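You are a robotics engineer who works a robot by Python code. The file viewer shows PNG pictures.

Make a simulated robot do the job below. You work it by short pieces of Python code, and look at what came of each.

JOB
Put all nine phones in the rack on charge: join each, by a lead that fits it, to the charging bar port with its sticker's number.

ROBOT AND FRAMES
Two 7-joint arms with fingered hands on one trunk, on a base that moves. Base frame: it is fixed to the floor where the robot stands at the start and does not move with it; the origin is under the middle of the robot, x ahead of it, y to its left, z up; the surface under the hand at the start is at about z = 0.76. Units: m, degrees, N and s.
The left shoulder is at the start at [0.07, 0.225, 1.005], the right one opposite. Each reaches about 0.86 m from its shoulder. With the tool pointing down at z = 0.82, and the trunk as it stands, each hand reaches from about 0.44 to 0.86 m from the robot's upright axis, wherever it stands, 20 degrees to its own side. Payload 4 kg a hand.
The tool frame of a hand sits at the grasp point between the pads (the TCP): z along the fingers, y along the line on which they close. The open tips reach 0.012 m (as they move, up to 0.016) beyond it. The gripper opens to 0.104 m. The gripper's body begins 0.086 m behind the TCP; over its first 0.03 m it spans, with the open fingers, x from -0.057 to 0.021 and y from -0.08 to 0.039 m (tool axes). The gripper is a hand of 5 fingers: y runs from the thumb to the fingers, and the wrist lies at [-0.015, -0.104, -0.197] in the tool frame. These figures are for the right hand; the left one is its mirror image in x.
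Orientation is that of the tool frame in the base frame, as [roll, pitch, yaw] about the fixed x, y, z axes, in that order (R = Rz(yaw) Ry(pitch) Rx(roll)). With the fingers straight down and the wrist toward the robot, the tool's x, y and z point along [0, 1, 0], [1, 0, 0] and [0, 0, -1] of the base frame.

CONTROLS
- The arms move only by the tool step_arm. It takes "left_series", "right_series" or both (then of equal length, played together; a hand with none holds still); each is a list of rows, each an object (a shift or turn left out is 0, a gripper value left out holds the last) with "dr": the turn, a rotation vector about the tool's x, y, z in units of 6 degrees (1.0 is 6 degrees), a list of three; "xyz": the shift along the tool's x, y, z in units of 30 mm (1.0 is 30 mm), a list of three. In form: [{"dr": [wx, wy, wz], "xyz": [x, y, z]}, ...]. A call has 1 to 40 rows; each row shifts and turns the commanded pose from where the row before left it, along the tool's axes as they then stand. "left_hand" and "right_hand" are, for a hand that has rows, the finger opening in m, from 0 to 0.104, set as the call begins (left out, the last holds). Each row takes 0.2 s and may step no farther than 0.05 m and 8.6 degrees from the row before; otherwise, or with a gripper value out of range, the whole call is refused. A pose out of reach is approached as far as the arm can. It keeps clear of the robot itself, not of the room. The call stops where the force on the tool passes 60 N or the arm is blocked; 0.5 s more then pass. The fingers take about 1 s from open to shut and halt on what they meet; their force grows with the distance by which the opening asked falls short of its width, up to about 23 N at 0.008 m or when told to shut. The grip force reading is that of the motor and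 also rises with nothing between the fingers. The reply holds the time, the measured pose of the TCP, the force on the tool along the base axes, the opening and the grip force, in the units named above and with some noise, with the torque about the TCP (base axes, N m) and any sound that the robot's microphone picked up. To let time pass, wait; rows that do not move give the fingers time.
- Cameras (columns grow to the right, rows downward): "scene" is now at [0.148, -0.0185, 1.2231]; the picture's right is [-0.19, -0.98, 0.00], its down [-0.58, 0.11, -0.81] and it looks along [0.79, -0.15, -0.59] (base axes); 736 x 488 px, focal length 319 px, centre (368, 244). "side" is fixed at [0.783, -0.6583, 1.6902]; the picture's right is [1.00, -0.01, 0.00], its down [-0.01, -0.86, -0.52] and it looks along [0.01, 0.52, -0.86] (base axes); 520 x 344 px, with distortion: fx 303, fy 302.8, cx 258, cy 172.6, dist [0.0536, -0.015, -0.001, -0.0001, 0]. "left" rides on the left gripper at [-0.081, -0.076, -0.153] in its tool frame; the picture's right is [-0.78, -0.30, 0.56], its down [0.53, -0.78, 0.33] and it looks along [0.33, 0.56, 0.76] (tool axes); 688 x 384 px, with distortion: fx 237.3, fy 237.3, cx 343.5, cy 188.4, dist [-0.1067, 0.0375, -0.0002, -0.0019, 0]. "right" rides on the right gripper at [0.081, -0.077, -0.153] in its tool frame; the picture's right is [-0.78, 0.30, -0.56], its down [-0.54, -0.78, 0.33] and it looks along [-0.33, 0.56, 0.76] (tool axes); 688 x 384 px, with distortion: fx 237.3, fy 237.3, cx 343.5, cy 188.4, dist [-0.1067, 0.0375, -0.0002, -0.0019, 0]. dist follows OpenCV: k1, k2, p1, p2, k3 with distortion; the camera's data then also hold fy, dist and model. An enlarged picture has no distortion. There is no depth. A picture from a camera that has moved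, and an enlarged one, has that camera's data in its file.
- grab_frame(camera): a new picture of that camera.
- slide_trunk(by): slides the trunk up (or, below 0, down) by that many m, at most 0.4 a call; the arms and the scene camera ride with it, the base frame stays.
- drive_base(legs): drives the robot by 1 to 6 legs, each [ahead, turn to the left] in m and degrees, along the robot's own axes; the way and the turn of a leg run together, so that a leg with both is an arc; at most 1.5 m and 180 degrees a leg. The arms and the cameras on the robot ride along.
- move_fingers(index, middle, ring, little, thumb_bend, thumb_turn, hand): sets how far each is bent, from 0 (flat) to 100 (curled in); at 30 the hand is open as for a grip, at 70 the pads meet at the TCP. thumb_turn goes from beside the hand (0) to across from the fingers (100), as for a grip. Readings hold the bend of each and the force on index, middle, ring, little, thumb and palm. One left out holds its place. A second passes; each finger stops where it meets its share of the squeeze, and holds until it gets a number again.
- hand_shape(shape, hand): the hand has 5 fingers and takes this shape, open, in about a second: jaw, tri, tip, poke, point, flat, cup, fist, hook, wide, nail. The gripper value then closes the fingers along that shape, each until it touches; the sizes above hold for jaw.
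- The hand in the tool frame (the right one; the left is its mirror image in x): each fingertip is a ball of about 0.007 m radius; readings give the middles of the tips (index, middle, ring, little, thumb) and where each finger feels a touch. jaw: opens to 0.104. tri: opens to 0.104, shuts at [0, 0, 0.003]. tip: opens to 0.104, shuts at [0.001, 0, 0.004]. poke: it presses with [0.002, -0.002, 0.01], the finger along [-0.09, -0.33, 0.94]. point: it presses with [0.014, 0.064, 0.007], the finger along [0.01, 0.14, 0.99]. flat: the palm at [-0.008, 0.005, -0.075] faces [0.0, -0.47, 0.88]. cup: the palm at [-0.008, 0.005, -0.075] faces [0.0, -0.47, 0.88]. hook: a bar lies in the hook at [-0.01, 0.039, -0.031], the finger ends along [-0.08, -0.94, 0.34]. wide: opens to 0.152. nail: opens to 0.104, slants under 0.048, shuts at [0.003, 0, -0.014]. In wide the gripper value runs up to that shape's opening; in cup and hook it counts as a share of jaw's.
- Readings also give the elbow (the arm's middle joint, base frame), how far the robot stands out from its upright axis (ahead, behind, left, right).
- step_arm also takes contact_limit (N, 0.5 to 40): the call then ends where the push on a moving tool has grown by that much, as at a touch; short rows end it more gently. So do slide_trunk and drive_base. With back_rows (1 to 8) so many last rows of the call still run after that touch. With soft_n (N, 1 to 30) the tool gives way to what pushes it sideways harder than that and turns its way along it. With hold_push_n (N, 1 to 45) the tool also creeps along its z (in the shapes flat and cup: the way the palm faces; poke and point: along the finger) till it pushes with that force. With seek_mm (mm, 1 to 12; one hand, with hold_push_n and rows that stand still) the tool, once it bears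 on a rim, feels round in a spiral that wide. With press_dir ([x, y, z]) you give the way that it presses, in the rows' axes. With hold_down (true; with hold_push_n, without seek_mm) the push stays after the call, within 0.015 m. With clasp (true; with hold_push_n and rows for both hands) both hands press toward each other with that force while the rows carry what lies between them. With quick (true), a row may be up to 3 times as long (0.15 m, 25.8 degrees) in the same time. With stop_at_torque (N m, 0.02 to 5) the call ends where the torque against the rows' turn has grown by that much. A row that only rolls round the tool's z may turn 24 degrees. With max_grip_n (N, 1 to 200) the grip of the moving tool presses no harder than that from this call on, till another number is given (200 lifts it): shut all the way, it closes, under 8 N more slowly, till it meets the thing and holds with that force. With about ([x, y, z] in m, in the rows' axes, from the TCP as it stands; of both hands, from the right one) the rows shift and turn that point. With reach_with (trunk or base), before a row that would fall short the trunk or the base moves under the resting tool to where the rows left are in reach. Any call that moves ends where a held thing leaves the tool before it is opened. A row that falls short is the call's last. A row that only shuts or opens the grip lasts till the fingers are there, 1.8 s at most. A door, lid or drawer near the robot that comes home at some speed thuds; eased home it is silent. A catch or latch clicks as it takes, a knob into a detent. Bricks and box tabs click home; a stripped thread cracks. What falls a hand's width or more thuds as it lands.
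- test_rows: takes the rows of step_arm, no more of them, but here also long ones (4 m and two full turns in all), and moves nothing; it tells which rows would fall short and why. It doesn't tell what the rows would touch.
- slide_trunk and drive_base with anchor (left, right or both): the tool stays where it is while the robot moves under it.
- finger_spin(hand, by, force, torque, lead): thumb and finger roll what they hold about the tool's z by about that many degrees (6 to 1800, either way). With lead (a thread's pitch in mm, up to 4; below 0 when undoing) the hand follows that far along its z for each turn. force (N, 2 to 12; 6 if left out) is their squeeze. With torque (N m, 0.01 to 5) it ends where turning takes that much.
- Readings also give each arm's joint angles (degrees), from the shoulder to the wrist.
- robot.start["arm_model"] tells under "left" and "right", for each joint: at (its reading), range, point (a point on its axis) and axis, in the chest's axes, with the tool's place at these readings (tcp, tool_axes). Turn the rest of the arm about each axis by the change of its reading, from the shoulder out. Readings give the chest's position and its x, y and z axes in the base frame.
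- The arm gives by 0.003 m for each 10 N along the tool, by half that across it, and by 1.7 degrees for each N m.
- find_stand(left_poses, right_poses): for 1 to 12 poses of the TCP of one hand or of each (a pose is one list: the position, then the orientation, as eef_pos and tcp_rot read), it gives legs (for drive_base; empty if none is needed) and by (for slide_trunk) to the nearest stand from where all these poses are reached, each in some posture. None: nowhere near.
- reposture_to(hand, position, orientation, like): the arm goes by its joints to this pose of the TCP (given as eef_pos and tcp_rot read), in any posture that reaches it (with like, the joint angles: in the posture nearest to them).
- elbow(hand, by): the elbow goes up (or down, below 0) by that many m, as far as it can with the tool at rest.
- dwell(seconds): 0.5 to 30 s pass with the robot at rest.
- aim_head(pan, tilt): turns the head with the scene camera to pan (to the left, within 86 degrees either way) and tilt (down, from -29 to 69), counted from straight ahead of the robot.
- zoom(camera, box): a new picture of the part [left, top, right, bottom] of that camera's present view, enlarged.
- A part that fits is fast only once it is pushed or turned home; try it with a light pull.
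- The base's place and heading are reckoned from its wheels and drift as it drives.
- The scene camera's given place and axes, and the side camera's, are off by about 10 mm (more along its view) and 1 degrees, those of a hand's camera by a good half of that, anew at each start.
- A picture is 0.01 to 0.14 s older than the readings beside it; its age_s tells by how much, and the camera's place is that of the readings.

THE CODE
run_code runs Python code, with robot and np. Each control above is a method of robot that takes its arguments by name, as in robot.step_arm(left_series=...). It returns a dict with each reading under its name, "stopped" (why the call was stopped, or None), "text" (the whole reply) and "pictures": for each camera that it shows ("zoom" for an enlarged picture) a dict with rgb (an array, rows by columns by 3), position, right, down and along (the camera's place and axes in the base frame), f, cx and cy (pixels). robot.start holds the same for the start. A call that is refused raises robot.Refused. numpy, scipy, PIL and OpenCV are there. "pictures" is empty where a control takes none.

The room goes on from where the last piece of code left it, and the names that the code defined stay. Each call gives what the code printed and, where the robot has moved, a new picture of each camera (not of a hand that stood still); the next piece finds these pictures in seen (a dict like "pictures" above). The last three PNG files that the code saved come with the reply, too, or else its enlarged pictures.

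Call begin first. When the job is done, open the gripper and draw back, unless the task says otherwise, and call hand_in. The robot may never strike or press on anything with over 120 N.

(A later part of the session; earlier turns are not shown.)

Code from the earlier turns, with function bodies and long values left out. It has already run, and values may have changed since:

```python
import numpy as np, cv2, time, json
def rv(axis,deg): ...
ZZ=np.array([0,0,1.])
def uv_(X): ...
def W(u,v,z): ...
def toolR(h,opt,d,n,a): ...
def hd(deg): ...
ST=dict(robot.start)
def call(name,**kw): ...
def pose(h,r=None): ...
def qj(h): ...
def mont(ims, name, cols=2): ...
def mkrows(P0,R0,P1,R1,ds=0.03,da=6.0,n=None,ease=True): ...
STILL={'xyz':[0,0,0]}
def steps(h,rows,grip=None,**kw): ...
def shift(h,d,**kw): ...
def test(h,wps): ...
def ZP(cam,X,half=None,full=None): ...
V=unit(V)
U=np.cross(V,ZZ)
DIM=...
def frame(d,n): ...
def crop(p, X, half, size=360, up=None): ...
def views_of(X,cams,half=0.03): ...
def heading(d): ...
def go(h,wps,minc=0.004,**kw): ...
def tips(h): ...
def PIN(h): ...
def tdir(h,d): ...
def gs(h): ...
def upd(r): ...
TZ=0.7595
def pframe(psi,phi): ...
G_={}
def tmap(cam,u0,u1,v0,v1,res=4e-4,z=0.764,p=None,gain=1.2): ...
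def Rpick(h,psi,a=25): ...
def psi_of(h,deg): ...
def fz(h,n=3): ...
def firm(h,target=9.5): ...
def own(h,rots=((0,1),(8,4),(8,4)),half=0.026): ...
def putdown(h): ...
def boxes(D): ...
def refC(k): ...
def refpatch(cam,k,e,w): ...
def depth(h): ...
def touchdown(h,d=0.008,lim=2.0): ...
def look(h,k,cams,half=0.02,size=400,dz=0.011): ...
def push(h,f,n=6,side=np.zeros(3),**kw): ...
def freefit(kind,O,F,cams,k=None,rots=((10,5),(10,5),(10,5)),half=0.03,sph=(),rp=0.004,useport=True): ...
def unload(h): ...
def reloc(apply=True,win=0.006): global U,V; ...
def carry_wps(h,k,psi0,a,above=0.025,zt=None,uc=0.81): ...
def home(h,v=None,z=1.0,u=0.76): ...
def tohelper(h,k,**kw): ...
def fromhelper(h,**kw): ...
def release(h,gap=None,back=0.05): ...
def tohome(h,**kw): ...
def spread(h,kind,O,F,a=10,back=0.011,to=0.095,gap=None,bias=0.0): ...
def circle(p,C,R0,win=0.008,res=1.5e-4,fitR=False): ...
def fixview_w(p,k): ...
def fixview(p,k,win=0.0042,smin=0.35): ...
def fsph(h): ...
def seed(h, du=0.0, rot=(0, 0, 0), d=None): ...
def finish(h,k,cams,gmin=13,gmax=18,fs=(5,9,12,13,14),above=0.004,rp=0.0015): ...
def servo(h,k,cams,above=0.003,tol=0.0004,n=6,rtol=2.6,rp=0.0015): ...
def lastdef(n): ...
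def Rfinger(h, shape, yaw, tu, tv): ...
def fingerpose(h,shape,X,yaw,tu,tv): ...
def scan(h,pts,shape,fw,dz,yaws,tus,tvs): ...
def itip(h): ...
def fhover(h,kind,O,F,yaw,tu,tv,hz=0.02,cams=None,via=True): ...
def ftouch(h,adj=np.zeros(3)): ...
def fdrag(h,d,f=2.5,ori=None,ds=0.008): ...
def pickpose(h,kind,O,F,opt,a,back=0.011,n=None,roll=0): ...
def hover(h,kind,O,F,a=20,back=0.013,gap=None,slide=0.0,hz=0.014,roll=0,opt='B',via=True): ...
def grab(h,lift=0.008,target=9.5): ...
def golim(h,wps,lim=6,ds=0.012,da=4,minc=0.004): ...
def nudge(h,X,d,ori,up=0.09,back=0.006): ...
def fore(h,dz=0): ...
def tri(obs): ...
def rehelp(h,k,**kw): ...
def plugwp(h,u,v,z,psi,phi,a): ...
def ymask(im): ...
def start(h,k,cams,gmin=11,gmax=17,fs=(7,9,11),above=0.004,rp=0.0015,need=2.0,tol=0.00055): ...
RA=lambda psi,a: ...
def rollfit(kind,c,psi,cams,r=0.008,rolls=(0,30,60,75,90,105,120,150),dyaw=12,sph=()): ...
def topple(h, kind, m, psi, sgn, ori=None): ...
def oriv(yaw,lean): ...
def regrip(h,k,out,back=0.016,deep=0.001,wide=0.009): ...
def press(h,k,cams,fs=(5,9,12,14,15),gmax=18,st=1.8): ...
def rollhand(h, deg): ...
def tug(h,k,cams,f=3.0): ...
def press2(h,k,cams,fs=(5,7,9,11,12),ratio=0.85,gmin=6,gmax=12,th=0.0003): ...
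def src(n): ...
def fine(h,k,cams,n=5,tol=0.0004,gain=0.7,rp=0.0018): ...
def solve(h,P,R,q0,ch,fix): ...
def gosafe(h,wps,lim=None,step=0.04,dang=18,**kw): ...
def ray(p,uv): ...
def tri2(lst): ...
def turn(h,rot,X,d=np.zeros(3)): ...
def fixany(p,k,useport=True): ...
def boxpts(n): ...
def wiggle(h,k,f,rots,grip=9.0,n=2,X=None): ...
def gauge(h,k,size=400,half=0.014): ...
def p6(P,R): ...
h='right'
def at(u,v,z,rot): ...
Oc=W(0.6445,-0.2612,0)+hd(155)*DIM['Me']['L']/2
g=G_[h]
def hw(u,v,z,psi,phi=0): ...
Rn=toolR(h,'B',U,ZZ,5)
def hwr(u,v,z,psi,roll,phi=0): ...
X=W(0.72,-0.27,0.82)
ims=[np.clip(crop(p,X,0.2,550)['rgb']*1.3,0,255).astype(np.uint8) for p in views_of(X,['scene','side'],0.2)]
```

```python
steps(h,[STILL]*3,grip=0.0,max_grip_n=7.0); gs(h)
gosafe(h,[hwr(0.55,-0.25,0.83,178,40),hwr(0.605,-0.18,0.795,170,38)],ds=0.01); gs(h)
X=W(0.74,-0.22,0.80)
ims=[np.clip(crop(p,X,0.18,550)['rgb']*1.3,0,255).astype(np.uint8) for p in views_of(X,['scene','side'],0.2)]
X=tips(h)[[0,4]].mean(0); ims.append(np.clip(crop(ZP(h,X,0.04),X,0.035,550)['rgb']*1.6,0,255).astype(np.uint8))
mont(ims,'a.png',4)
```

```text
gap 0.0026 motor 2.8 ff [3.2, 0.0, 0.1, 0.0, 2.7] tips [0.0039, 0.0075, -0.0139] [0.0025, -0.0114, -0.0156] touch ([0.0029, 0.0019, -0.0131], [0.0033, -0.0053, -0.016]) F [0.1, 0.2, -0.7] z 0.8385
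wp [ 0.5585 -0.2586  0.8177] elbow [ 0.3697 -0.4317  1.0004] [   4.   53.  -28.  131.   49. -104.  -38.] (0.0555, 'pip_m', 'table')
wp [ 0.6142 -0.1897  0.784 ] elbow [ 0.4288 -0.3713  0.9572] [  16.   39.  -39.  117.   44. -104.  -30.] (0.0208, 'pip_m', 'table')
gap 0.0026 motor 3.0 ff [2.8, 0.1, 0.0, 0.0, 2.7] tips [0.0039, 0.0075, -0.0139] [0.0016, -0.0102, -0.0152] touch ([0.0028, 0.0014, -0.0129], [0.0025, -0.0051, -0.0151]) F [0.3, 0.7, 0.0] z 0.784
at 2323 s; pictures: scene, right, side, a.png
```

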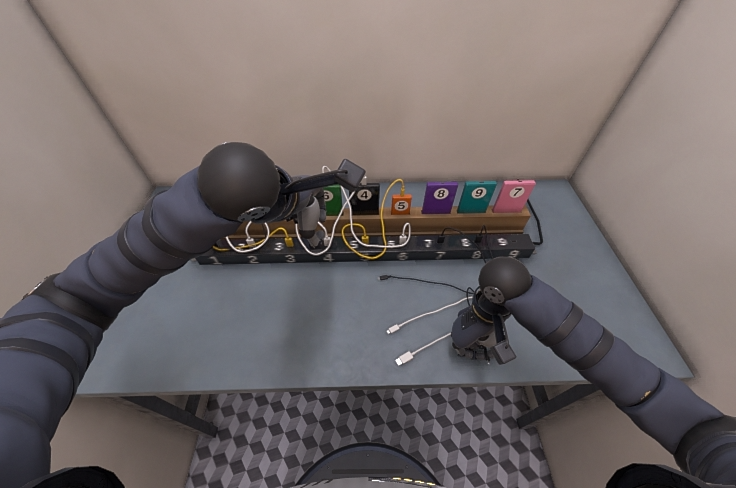

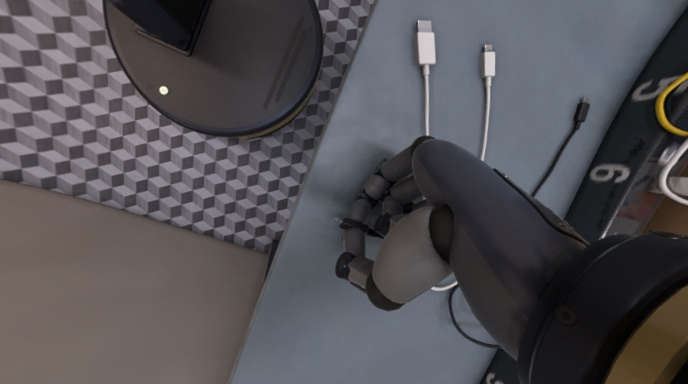

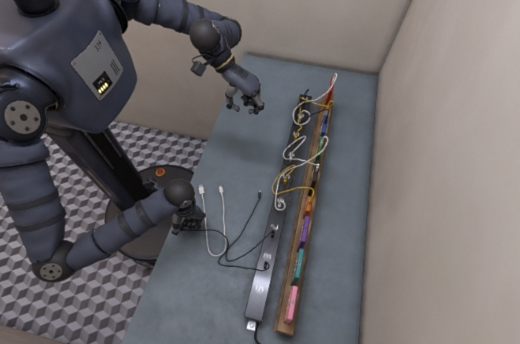

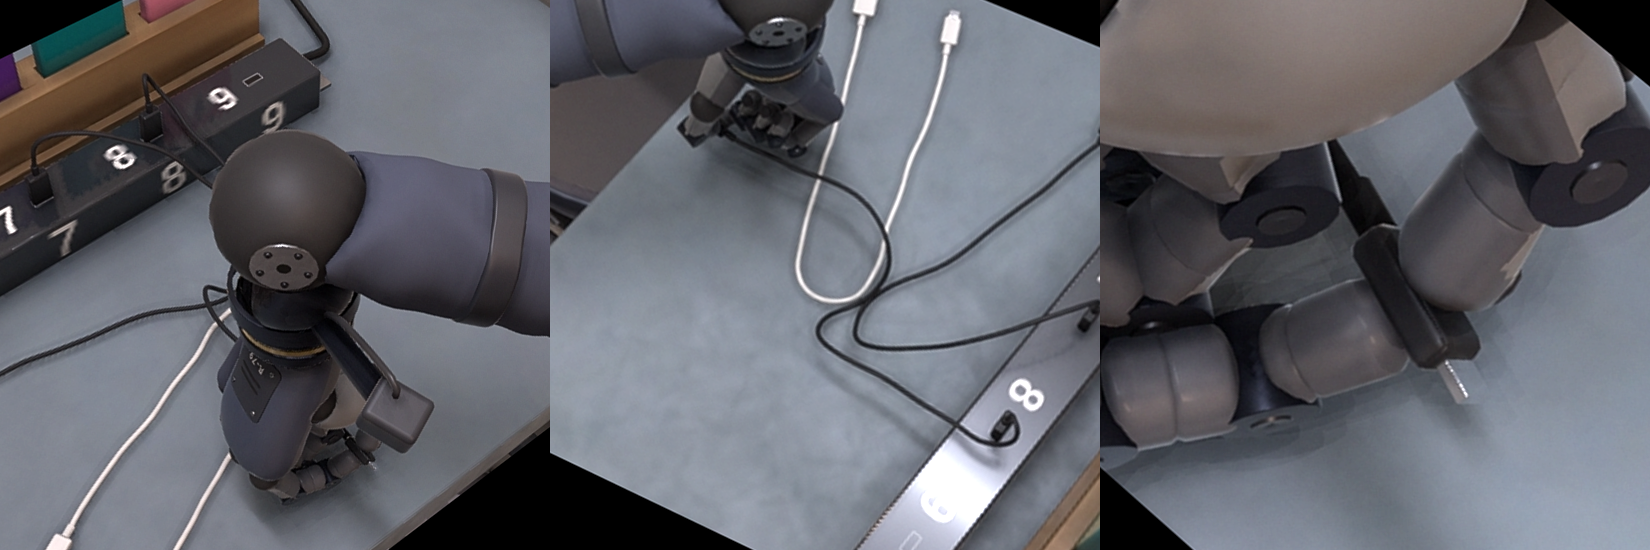

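```python
shift(h,U*0.01,ds=0.005)
P,R=pose(h); r=call('step_arm',contact_limit=1.5,**{h+'_series':mkrows(P,R,P-ZZ*0.025,R,0.002,ease=False)}); print(bool(r['stopped']),tips(h)[[0,4],2],r[h+'_finger forces'])
shift(h,ZZ*0.003); cc=tips(h)[[0,4]].mean(0)
steps(h,[STILL]*4,grip=0.014); ims=[crop(ZP(h,cc,0.04),cc,0.04,400)['rgb']]
shift(h,V*0.008+ZZ*0.003,ds=0.003); ims.append(crop(ZP(h,cc,0.04),cc,0.04,400)['rgb'])
shift(h,V*0.004+ZZ*0.04,ds=0.008); call('dwell',seconds=1.5); ims.append(crop(ZP(h,cc,0.05),cc,0.05,400)['rgb'])
print(uv_(cc))
mont([np.clip(i*1.6,0,255).astype(np.uint8) for i in ims],'a.png',3)
```

```text
True [0.7759 0.7867] [3.1, 0.0, 0.0, 0.0, 2.8, 0.0]
[ 0.623  -0.1834  0.7836]
at 2334 s; pictures: scene, right, side, a.png
```

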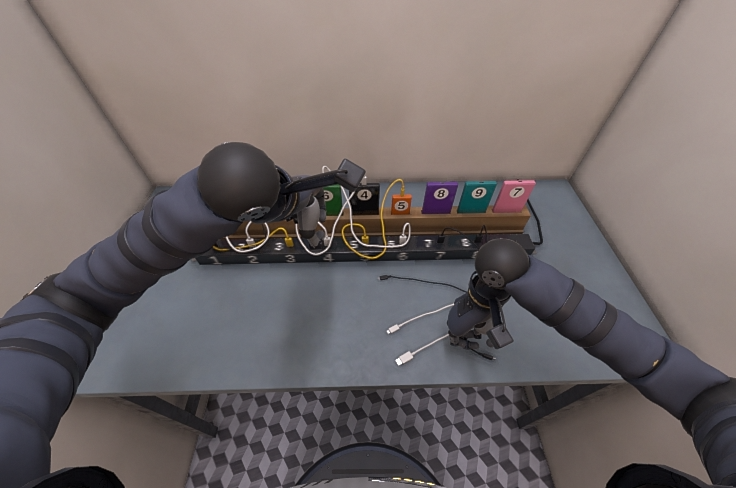

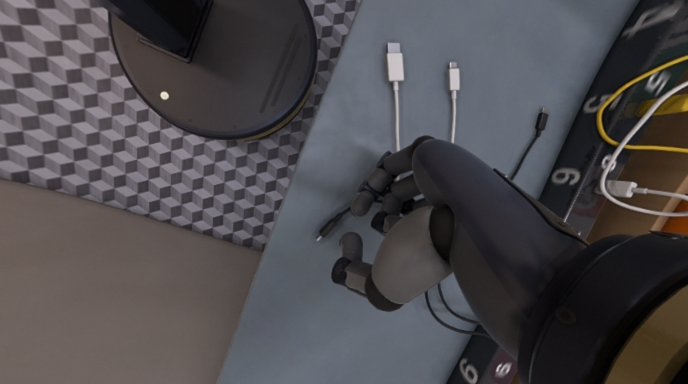

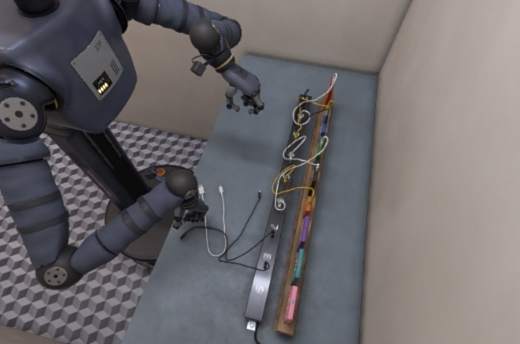

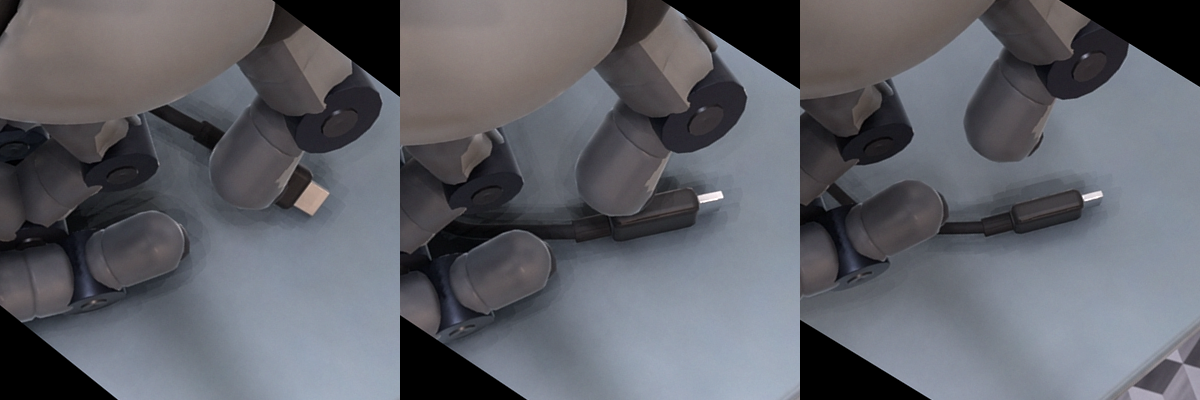

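```python
gosafe(h,[(W(0.68,-0.27,0.93),Rpick(h,130,10)),(W(0.70,-0.30,0.95),Rpick(h,100,10))])
X=W(0.70,-0.19,0.78)
PS=views_of(X,['right','left','scene','side'],0.13)
ims=[np.clip(crop(p,X,0.12,600)['rgb']*1.3,0,255).astype(np.uint8) for p in PS]; QS=[crop(p,X,0.12,600) for p in PS]
mont(ims,'a.png',2)
```

```text
wp [ 0.6801 -0.2715  0.9317] elbow [ 0.3422 -0.4727  1.0618] [ -7.  64.   8. 118.  87. -70. -16.] (0.0479, 'forearm0.0', 'wallR')
wp [ 0.6977 -0.3007  0.9482] elbow [ 0.3239 -0.4678  1.0553] [-14.  62.  18. 125.  69. -69.  16.] (0.0509, 'forearm0.0', 'wallR')
at 2341 s; pictures: scene, right, side, a.png
```

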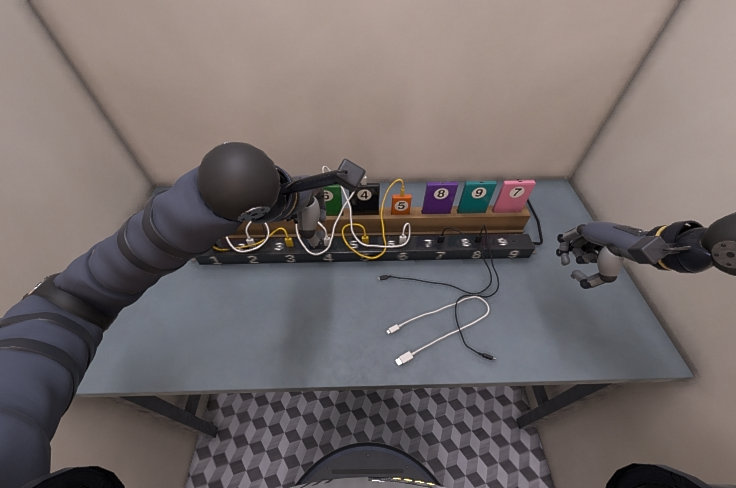

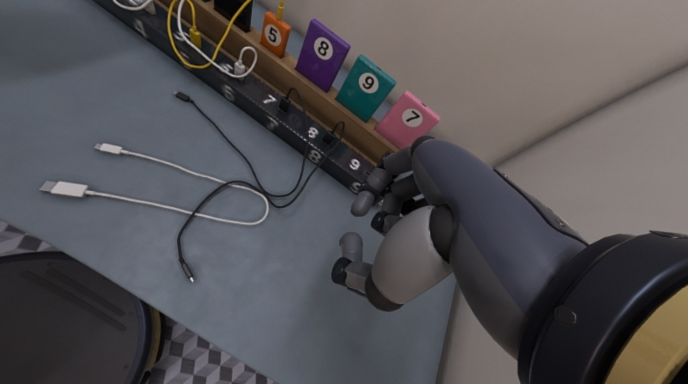

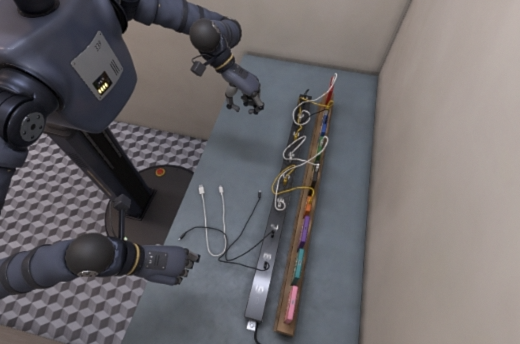

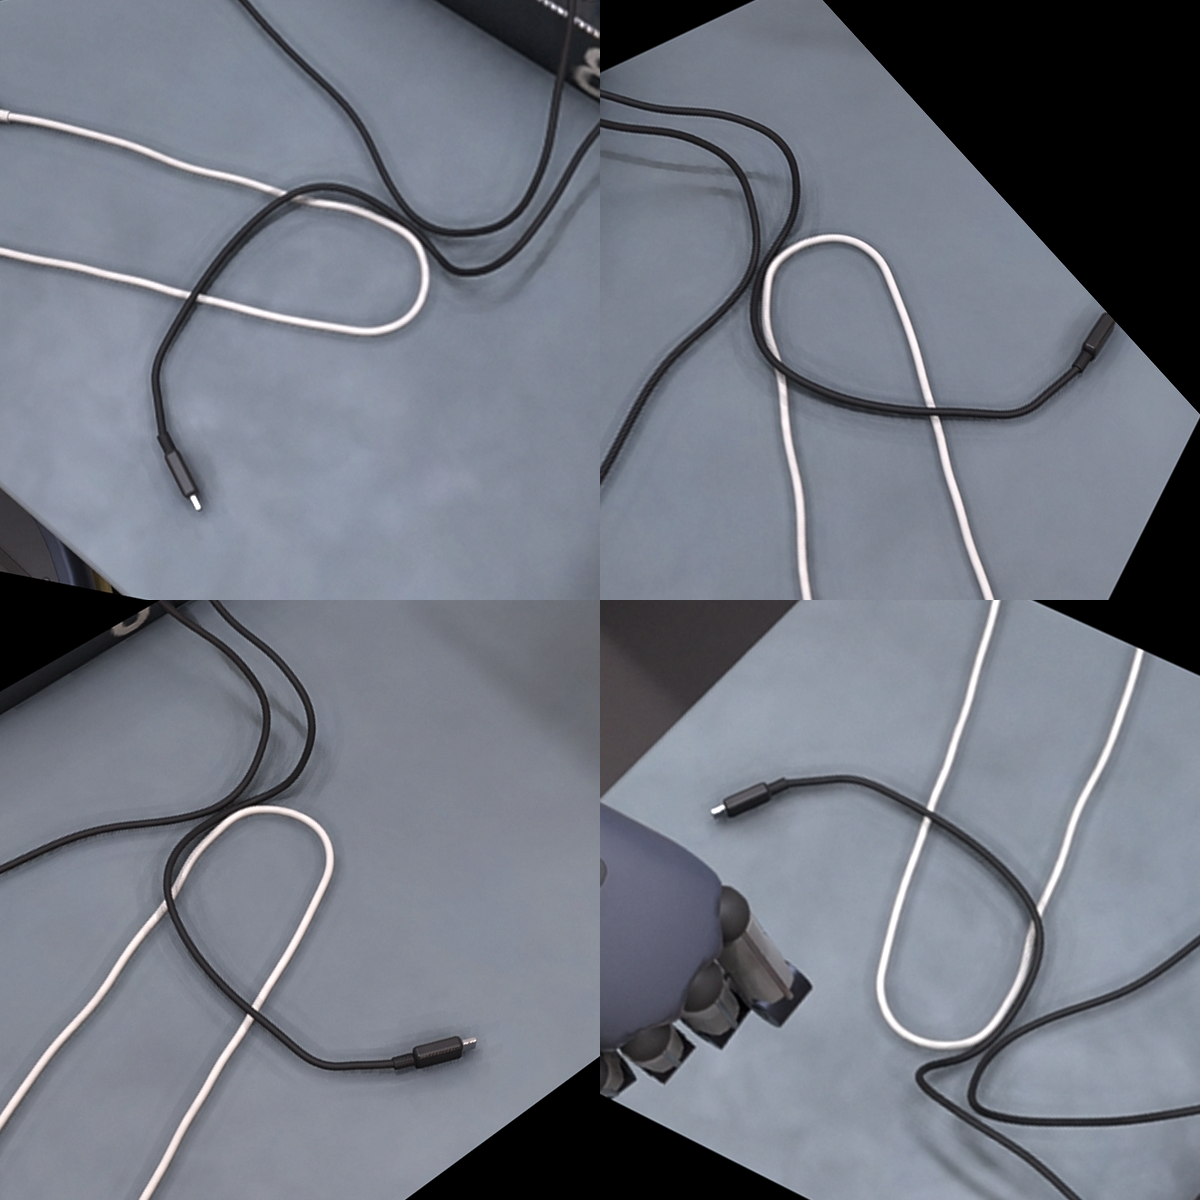

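```python
X1=tri2([(QS[0],(195,297)),(QS[1],(335,411)),(QS[3],(328,215))]); X2=tri2([(QS[0],(293,197)),(QS[1],(180,372)),(QS[3],(440,320))])
print(uv_(X1),uv_(X2))
Xm=(X1+X2)/2; print(heading(X1-X2))
for psi in (-165,-180):
    Rl=Rpick('left',psi,5); Pl=W(*uv_(Xm)[:2],TZ+0.007)-Rl@PIN('left')
    wps=[(W(0.74,0.0,0.98),Rpick('left',-135,5)),(Pl+ZZ*0.10,Rl),(Pl,Rl),(Pl+ZZ*0.1,Rl)]
    print(psi,test('left',wps)[:300])
print(np.round(qj('left')),uv_(ST['left_elbow']),ST['left_shape'])
```

```text
[ 0.679  -0.1508  0.7644] [ 0.7423 -0.1555  0.7648]
175.75113507843403
-165 every row is in reach
left fingertips at the last pose, as now bent (base frame): [[0.653, -0.34, 0.865], [0.666, -0.316, 0.897], [0.683, -0.313, 0.905], [0.694, -0.312, 0.91], [0.652, -0.301, 0.866]]
-180 every row is in reach
left fingertips at the last pose, as now bent (base frame): [[0.648, -0.339, 0.865], [0.667, -0.32, 0.897], [0.684, -0.321, 0.905], [0.695, -0.323, 0.91], [0.657, -0.301, 0.866]]
[  53.   30.  -50.  130.   38. -107.   72.] [0.5974 0.4241 1.0407] nail
at 2341 s; pictures: scene, side
```

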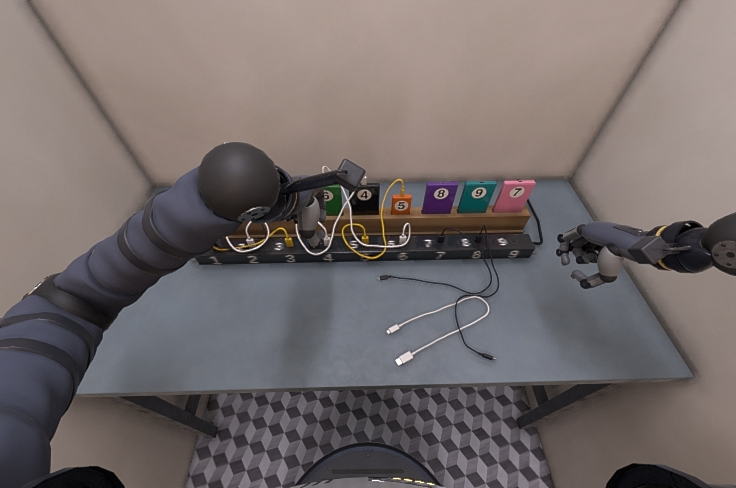

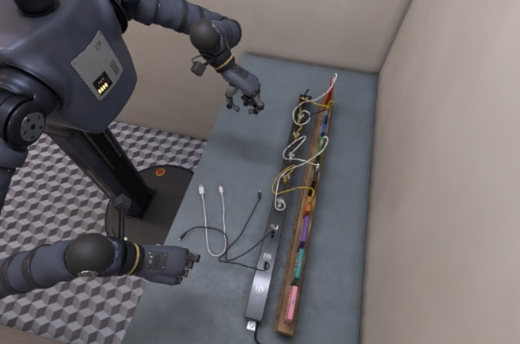

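```python
h='left'; steps(h,[STILL]*3,grip=0.013)
Xc=W(0.709,-0.147,TZ+0.007); Rl=Rpick('left',-167,5); Pl=Xc-Rl@PIN('left')
gosafe(h,[(W(0.74,0.0,0.98),Rpick('left',-135,5)),(Pl+ZZ*0.09,Rl)]); go(h,[(Pl+ZZ*0.018,Rl)],minc=0.002); steps(h,[STILL]*2)
p=ZP(h,Xc,0.045); im=tmap(h,0.67,0.75,-0.19,-0.11,res=0.00014,z=0.7645,p=p,gain=1.6)
print([np.round(uv_(t),4) for t in tips(h)[[0,4]]])
mont([im],'a.png',1)
```

```text
wp [0.74   0.0014 0.9808] elbow [0.6258 0.3681 1.04  ] [ 57.  20. -59. 114.  49. -84.  33.] (0.2015, 'pip_r', 'ph4')
wp [ 0.7088 -0.1461  0.8413] elbow [0.611  0.257  1.0044] [ 51.  -0. -72.  81.  56. -62.  -4.] (0.104, 'pip_m', 'table')
[array([ 0.7115, -0.162 ,  0.7848]), array([ 0.705 , -0.1333,  0.7851])]
at 2352 s; pictures: scene, left, side, a.png
```

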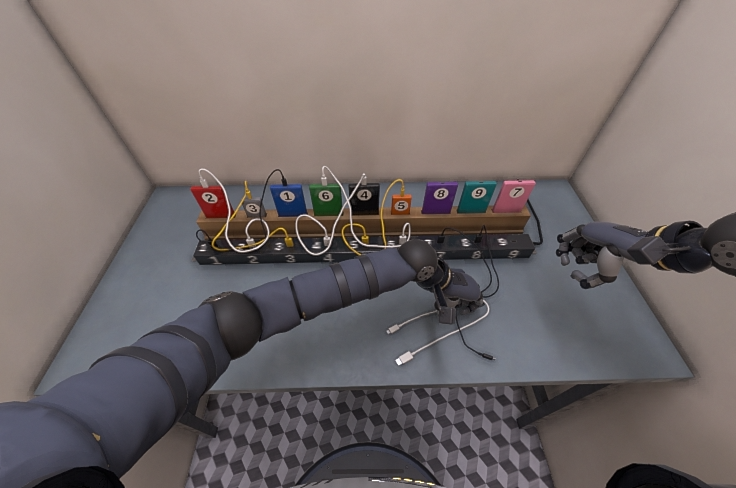

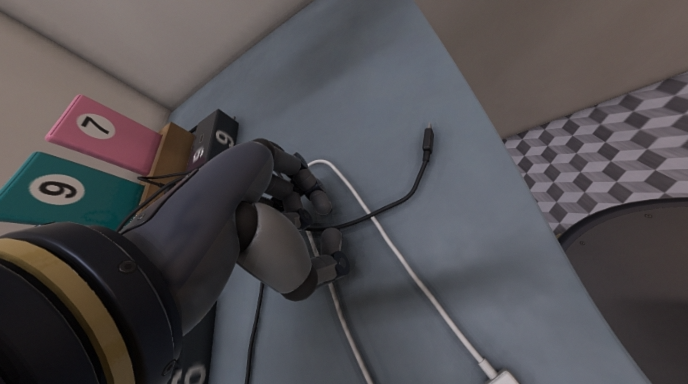

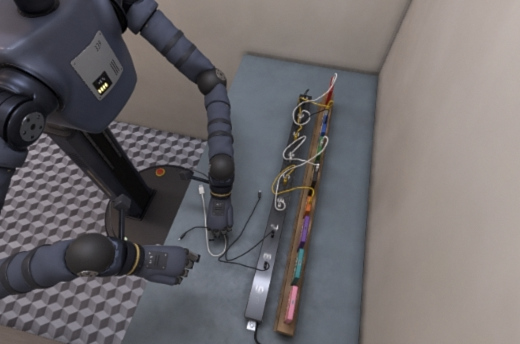

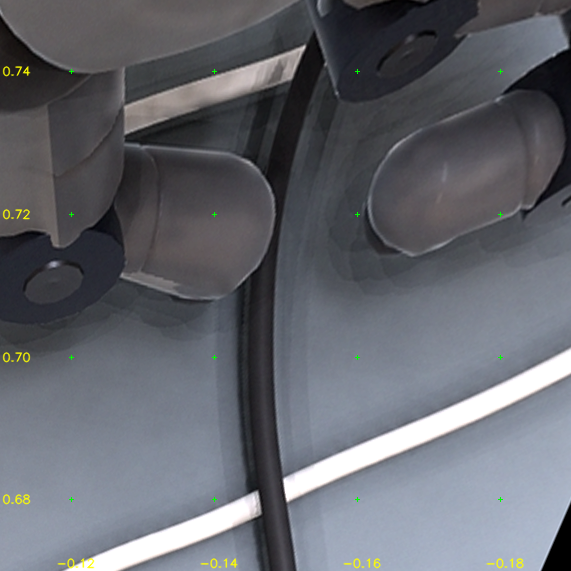

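```python
P,R=pose(h); r=call('step_arm',contact_limit=2.5,**{h+'_series':mkrows(P,R,P-ZZ*0.024,R,0.002,ease=False)}); print(bool(r['stopped']),tips(h)[[0,4],2],r[h+'_finger forces'])
ims=[crop(ZP(h,Xc,0.035),Xc,0.03,400)['rgb']]
r=steps(h,[STILL]*7,grip=0.0,max_grip_n=5,hold_push_n=3,press_dir=tdir(h,-ZZ)); gs(h)
ims.append(crop(ZP(h,Xc,0.035),Xc,0.03,400)['rgb'])
shift(h,ZZ*0.016,ds=0.004); gs(h)
X=tips(h)[[0,4]].mean(0); ims.append(crop(ZP(h,X,0.035),X,0.03,400)['rgb'])
mont([np.clip(i*1.6,0,255).astype(np.uint8) for i in ims],'a.png',3)
```

```text
True [0.7665 0.7674] [0.4, 0.1, 0.1, 0.0, 0.0, 0.1]
gap 0.0 motor 4.7 ff [0.3, 0.1, 0.0, 0.0, 2.8] tips [-0.0058, 0.0027, -0.0148] [-0.0024, -0.0111, -0.0156] touch ([-0.0051, 0.0014, -0.0079], [0.0017, -0.0049, -0.0083]) F [0.0, 0.6, 4.0] z 0.7515
gap 0.0 motor 4.4 ff [0.1, 0.0, 0.1, 0.1, 0.0] tips [-0.0058, 0.0027, -0.0148] [-0.0033, -0.0096, -0.0158] touch None F [0.2, -0.4, 0.7] z 0.7668
at 2359 s; pictures: scene, left, side, a.png
```

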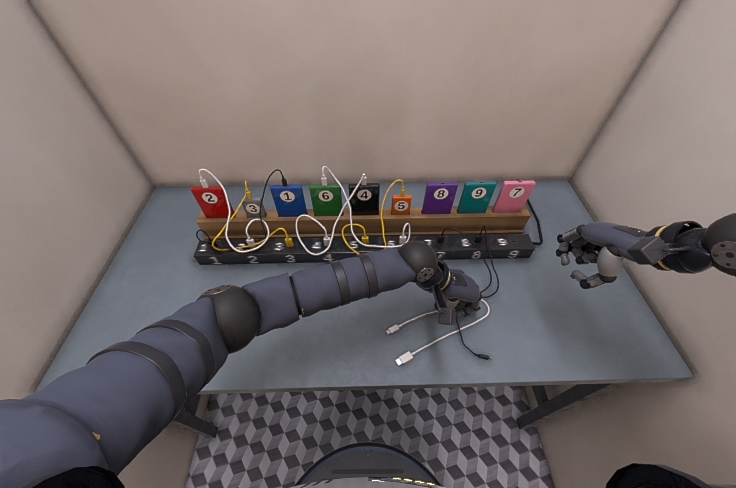

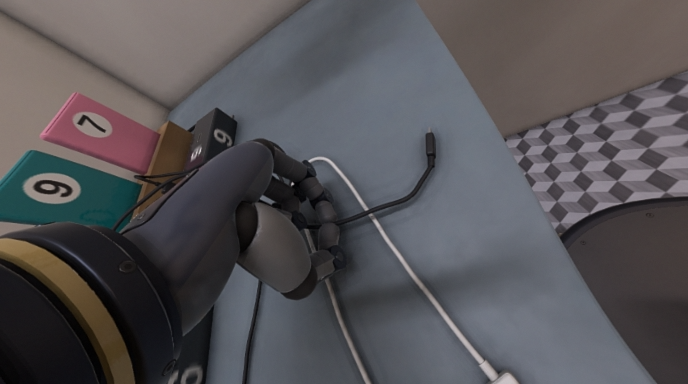

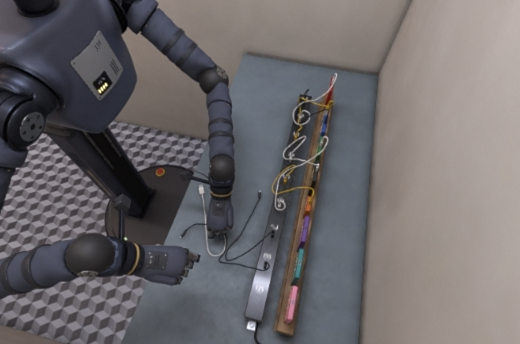

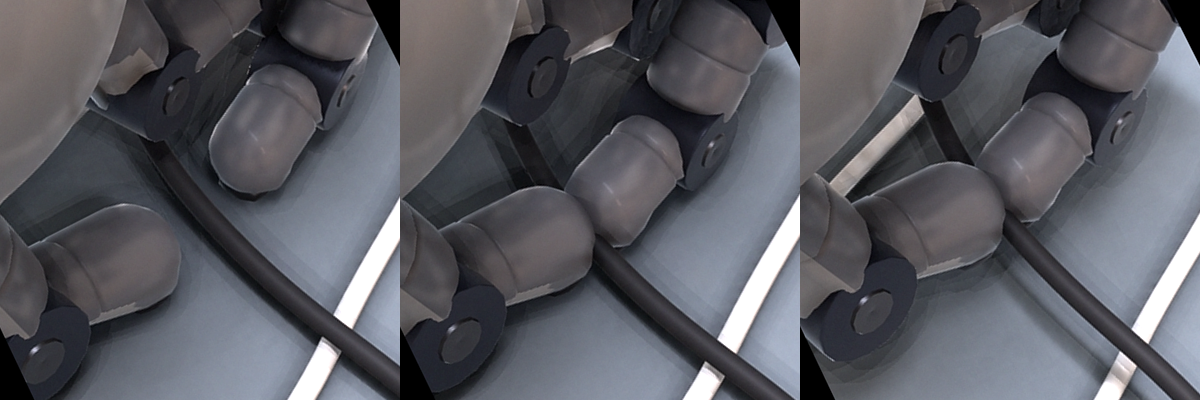

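```python
steps(h,[STILL]*2,grip=0.0,max_grip_n=8); shift(h,ZZ*0.02,ds=0.004); gs(h)
X=tips(h)[[0,4]].mean(0)
ims=[crop(ZP(h,X,0.035),X,0.03,450)['rgb']]+[crop(p,X,0.06,450)['rgb'] for p in views_of(X,['right','side'],0.07)]
mont([np.clip(i*1.5,0,255).astype(np.uint8) for i in ims],'a.png',3)
```

```text
gap 0.0 motor 8.0 ff [0.1, 0.1, 0.0, 0.0, 0.1] tips [-0.0048, 0.0015, -0.0137] [-0.0031, -0.0095, -0.0152] touch None F [0.3, -0.1, 0.9] z 0.7875
at 2361 s; pictures: scene, left, side, a.png
```

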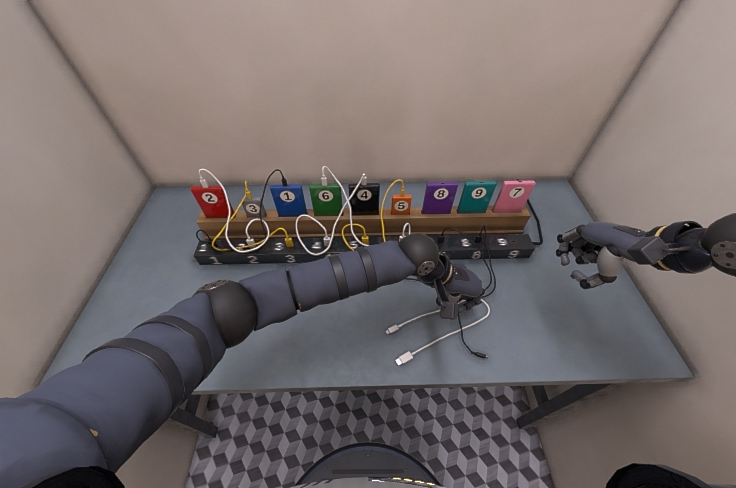

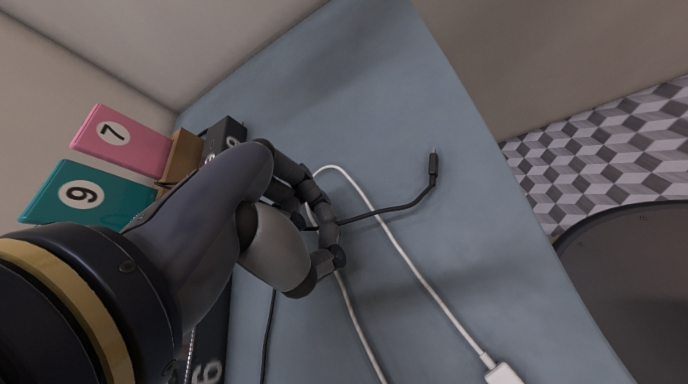

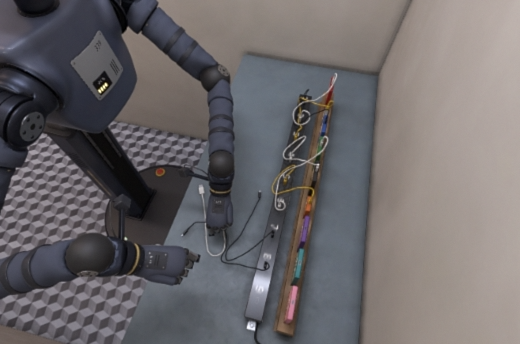

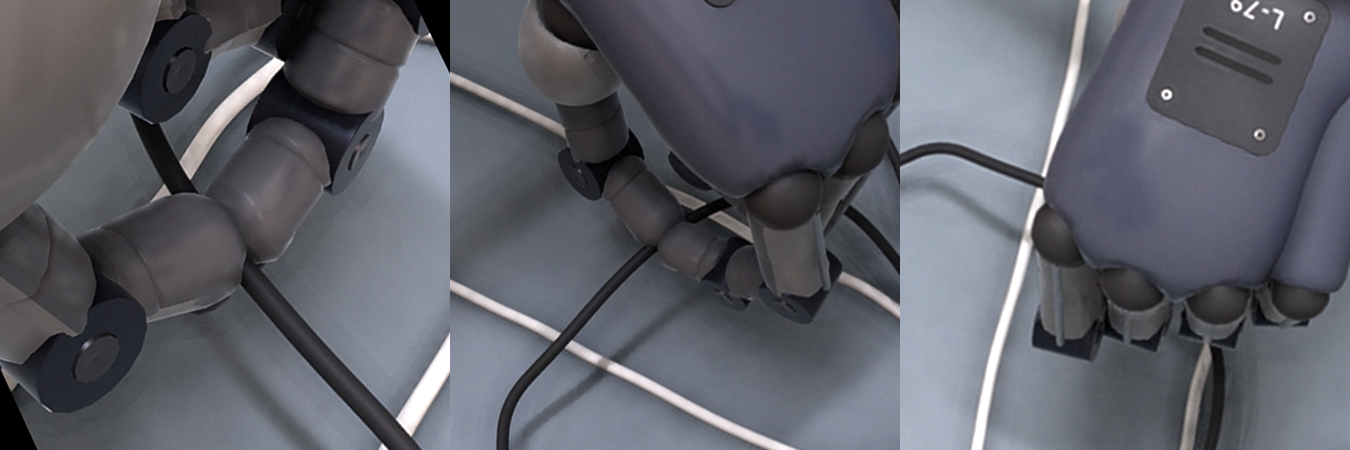

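```python
def cage(u,v,z,psi,phi):
    Rr=toolR('left','B',pframe(psi,phi)[:,0],pframe(psi,phi)[:,2],5); return W(u,v,z)-Rr@PIN('left'),Rr
wps=[cage(0.72,-0.15,0.86,-167,10),cage(0.75,-0.15,0.94,-170,35),cage(0.77,-0.15,1.0,-175,55)]
gosafe(h,wps,ds=0.008); call('dwell',seconds=1.5); gs(h)
X=W(0.75,-0.16,0.93)
PS=views_of(X,['left','right','scene','side'],0.11); QS=[crop(p,X,0.10,450) for p in PS]; print([p['cam'] for p in PS])
mont([np.clip(q['rgb']*1.4,0,255).astype(np.uint8) for q in QS],'a.png',4)
```

```text
wp [ 0.7226 -0.1499  0.8455] elbow [0.6233 0.2532 1.0215] [ 55.  -0. -78.  84.  48. -59.   2.] (0.1102, 'pip_m', 'table')
wp [ 0.7588 -0.1472  0.9274] elbow [0.6452 0.2474 1.0635] [ 64.  -1. -82.  94.  30. -67.   6.] (0.1807, 'pip_m', 'bar')
wp [ 0.7839 -0.1481  0.9929] elbow [0.6629 0.2533 1.0993] [ 71.  -0. -86. 100.  19. -68.   3.] (0.2165, 'pip_m', 'ph8')
gap 0.0 motor 8.3 ff [0.0, 0.1, 0.0, 0.1, 0.1] tips [-0.0063, 0.0013, -0.0129] [-0.0025, -0.0094, -0.0159] touch None F [0.3, 0.5, 0.4] z 0.9927
['left', 'right', 'scene', 'side']
at 2373 s; pictures: scene, left, side, a.png
```

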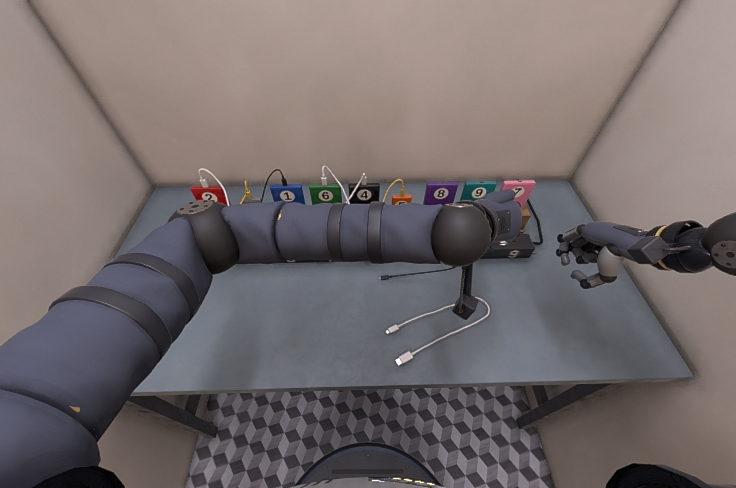

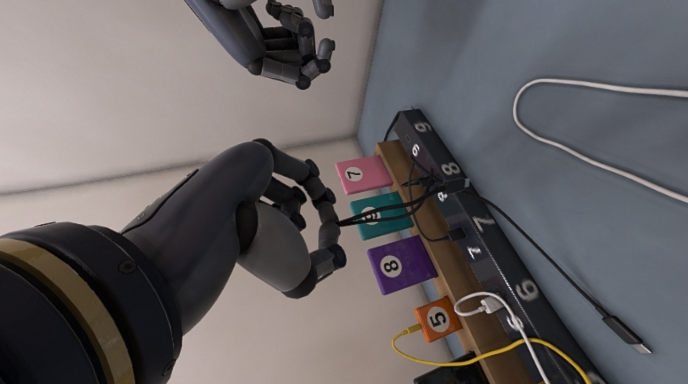

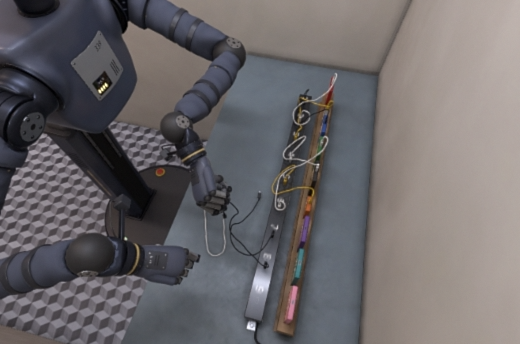

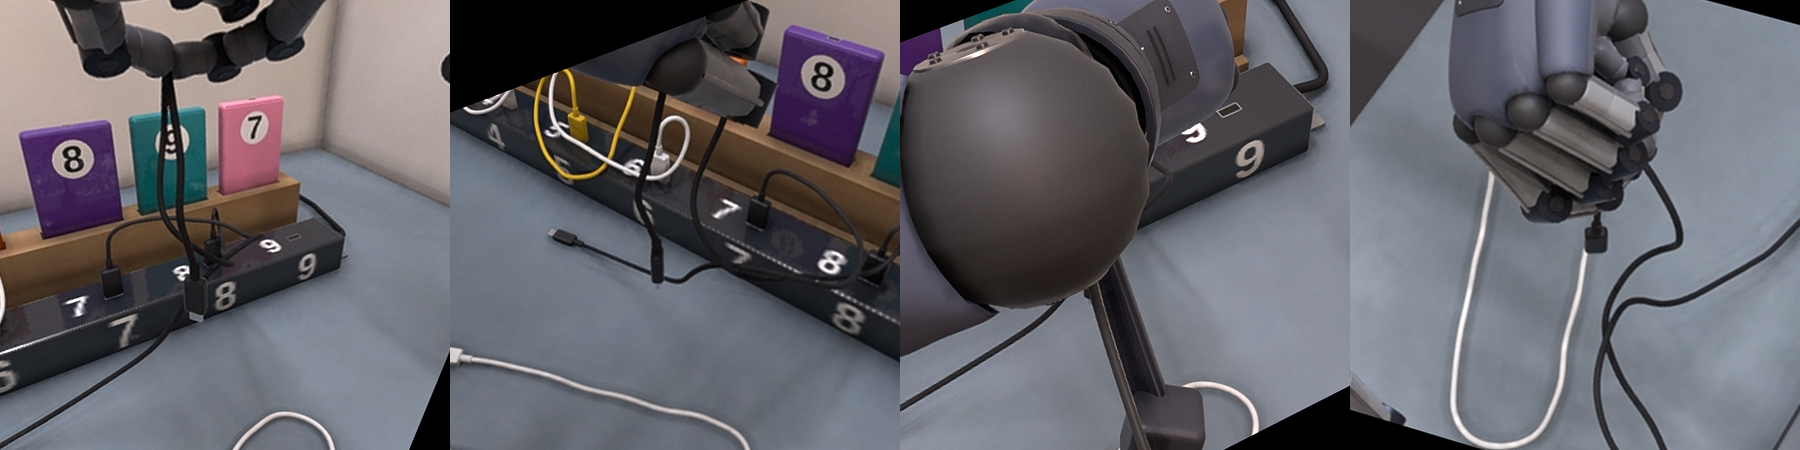

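```python
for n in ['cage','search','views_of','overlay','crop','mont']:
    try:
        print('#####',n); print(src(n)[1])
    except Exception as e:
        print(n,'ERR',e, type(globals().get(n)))
print(DIM)
for hh in ('left','right'):
    P,R=pose(hh); print(hh,np.round(uv_(P),4),np.round(uv_(R[:,0]),2),np.round(uv_(R[:,1]),2),np.round(uv_(R[:,2]),2),np.round(qj(hh),0))
pp={c_:robot.grab_frame(camera=c_)['pictures'][c_] for c_ in ('scene','side','left','right')}
from PIL import Image
mont([pp[c_]['rgb'] for c_ in ('scene','side','left','right')],'a.png',2)
```

```text
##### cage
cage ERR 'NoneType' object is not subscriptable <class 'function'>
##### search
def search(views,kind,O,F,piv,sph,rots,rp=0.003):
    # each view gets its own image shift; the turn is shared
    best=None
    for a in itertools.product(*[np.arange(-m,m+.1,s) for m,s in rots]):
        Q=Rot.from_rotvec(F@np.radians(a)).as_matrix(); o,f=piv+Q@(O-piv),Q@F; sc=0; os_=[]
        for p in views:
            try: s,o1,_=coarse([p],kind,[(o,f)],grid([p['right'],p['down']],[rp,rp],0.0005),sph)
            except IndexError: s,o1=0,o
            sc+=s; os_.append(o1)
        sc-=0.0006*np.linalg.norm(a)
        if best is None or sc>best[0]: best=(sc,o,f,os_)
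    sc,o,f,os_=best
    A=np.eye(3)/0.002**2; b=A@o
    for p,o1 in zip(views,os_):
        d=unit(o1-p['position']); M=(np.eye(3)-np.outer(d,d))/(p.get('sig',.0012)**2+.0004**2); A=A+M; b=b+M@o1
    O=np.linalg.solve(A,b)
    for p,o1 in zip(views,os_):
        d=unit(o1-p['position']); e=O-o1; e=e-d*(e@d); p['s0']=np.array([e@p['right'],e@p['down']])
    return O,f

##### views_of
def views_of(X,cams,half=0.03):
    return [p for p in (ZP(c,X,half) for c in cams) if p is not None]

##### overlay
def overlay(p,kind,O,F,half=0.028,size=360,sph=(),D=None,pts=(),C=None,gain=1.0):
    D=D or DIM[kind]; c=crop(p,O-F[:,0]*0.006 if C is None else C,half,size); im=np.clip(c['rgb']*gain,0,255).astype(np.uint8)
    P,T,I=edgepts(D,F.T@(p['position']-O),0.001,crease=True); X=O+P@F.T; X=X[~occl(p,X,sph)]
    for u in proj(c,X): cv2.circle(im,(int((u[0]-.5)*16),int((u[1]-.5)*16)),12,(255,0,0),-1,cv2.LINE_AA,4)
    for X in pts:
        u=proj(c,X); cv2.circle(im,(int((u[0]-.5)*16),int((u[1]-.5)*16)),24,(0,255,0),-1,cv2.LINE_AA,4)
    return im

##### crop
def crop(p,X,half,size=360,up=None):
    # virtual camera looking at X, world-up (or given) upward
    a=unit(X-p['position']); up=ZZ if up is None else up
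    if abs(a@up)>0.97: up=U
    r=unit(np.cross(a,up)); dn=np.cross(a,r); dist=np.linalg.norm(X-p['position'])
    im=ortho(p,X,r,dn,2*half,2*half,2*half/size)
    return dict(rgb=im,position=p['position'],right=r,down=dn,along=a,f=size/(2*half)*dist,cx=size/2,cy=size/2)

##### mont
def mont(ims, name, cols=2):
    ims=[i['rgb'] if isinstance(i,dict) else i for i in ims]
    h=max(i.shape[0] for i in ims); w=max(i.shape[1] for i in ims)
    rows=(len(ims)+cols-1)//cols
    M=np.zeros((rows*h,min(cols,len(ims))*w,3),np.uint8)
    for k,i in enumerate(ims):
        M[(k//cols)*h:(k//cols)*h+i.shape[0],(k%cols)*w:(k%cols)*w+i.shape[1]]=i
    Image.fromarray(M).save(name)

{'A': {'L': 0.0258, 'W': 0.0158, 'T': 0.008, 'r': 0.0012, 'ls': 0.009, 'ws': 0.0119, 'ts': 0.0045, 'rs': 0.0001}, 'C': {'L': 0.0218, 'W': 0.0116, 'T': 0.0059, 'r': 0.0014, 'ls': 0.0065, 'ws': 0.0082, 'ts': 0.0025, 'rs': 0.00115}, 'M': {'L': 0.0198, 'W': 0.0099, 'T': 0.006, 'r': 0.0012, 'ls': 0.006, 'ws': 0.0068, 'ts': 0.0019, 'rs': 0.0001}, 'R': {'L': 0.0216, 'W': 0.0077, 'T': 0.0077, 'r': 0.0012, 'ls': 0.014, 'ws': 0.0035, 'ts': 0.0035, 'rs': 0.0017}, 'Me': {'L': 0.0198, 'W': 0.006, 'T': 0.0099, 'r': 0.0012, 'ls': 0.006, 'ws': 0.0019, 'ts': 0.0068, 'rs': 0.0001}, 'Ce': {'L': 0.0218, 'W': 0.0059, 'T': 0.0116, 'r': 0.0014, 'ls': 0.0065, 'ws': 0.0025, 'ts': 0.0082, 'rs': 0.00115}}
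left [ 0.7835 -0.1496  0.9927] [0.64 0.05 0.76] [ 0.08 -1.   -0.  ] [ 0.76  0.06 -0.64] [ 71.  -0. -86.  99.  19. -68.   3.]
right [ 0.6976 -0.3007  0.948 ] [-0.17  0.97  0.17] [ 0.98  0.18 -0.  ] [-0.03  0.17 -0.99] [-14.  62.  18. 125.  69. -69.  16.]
at 2373 s; pictures: a.png
```

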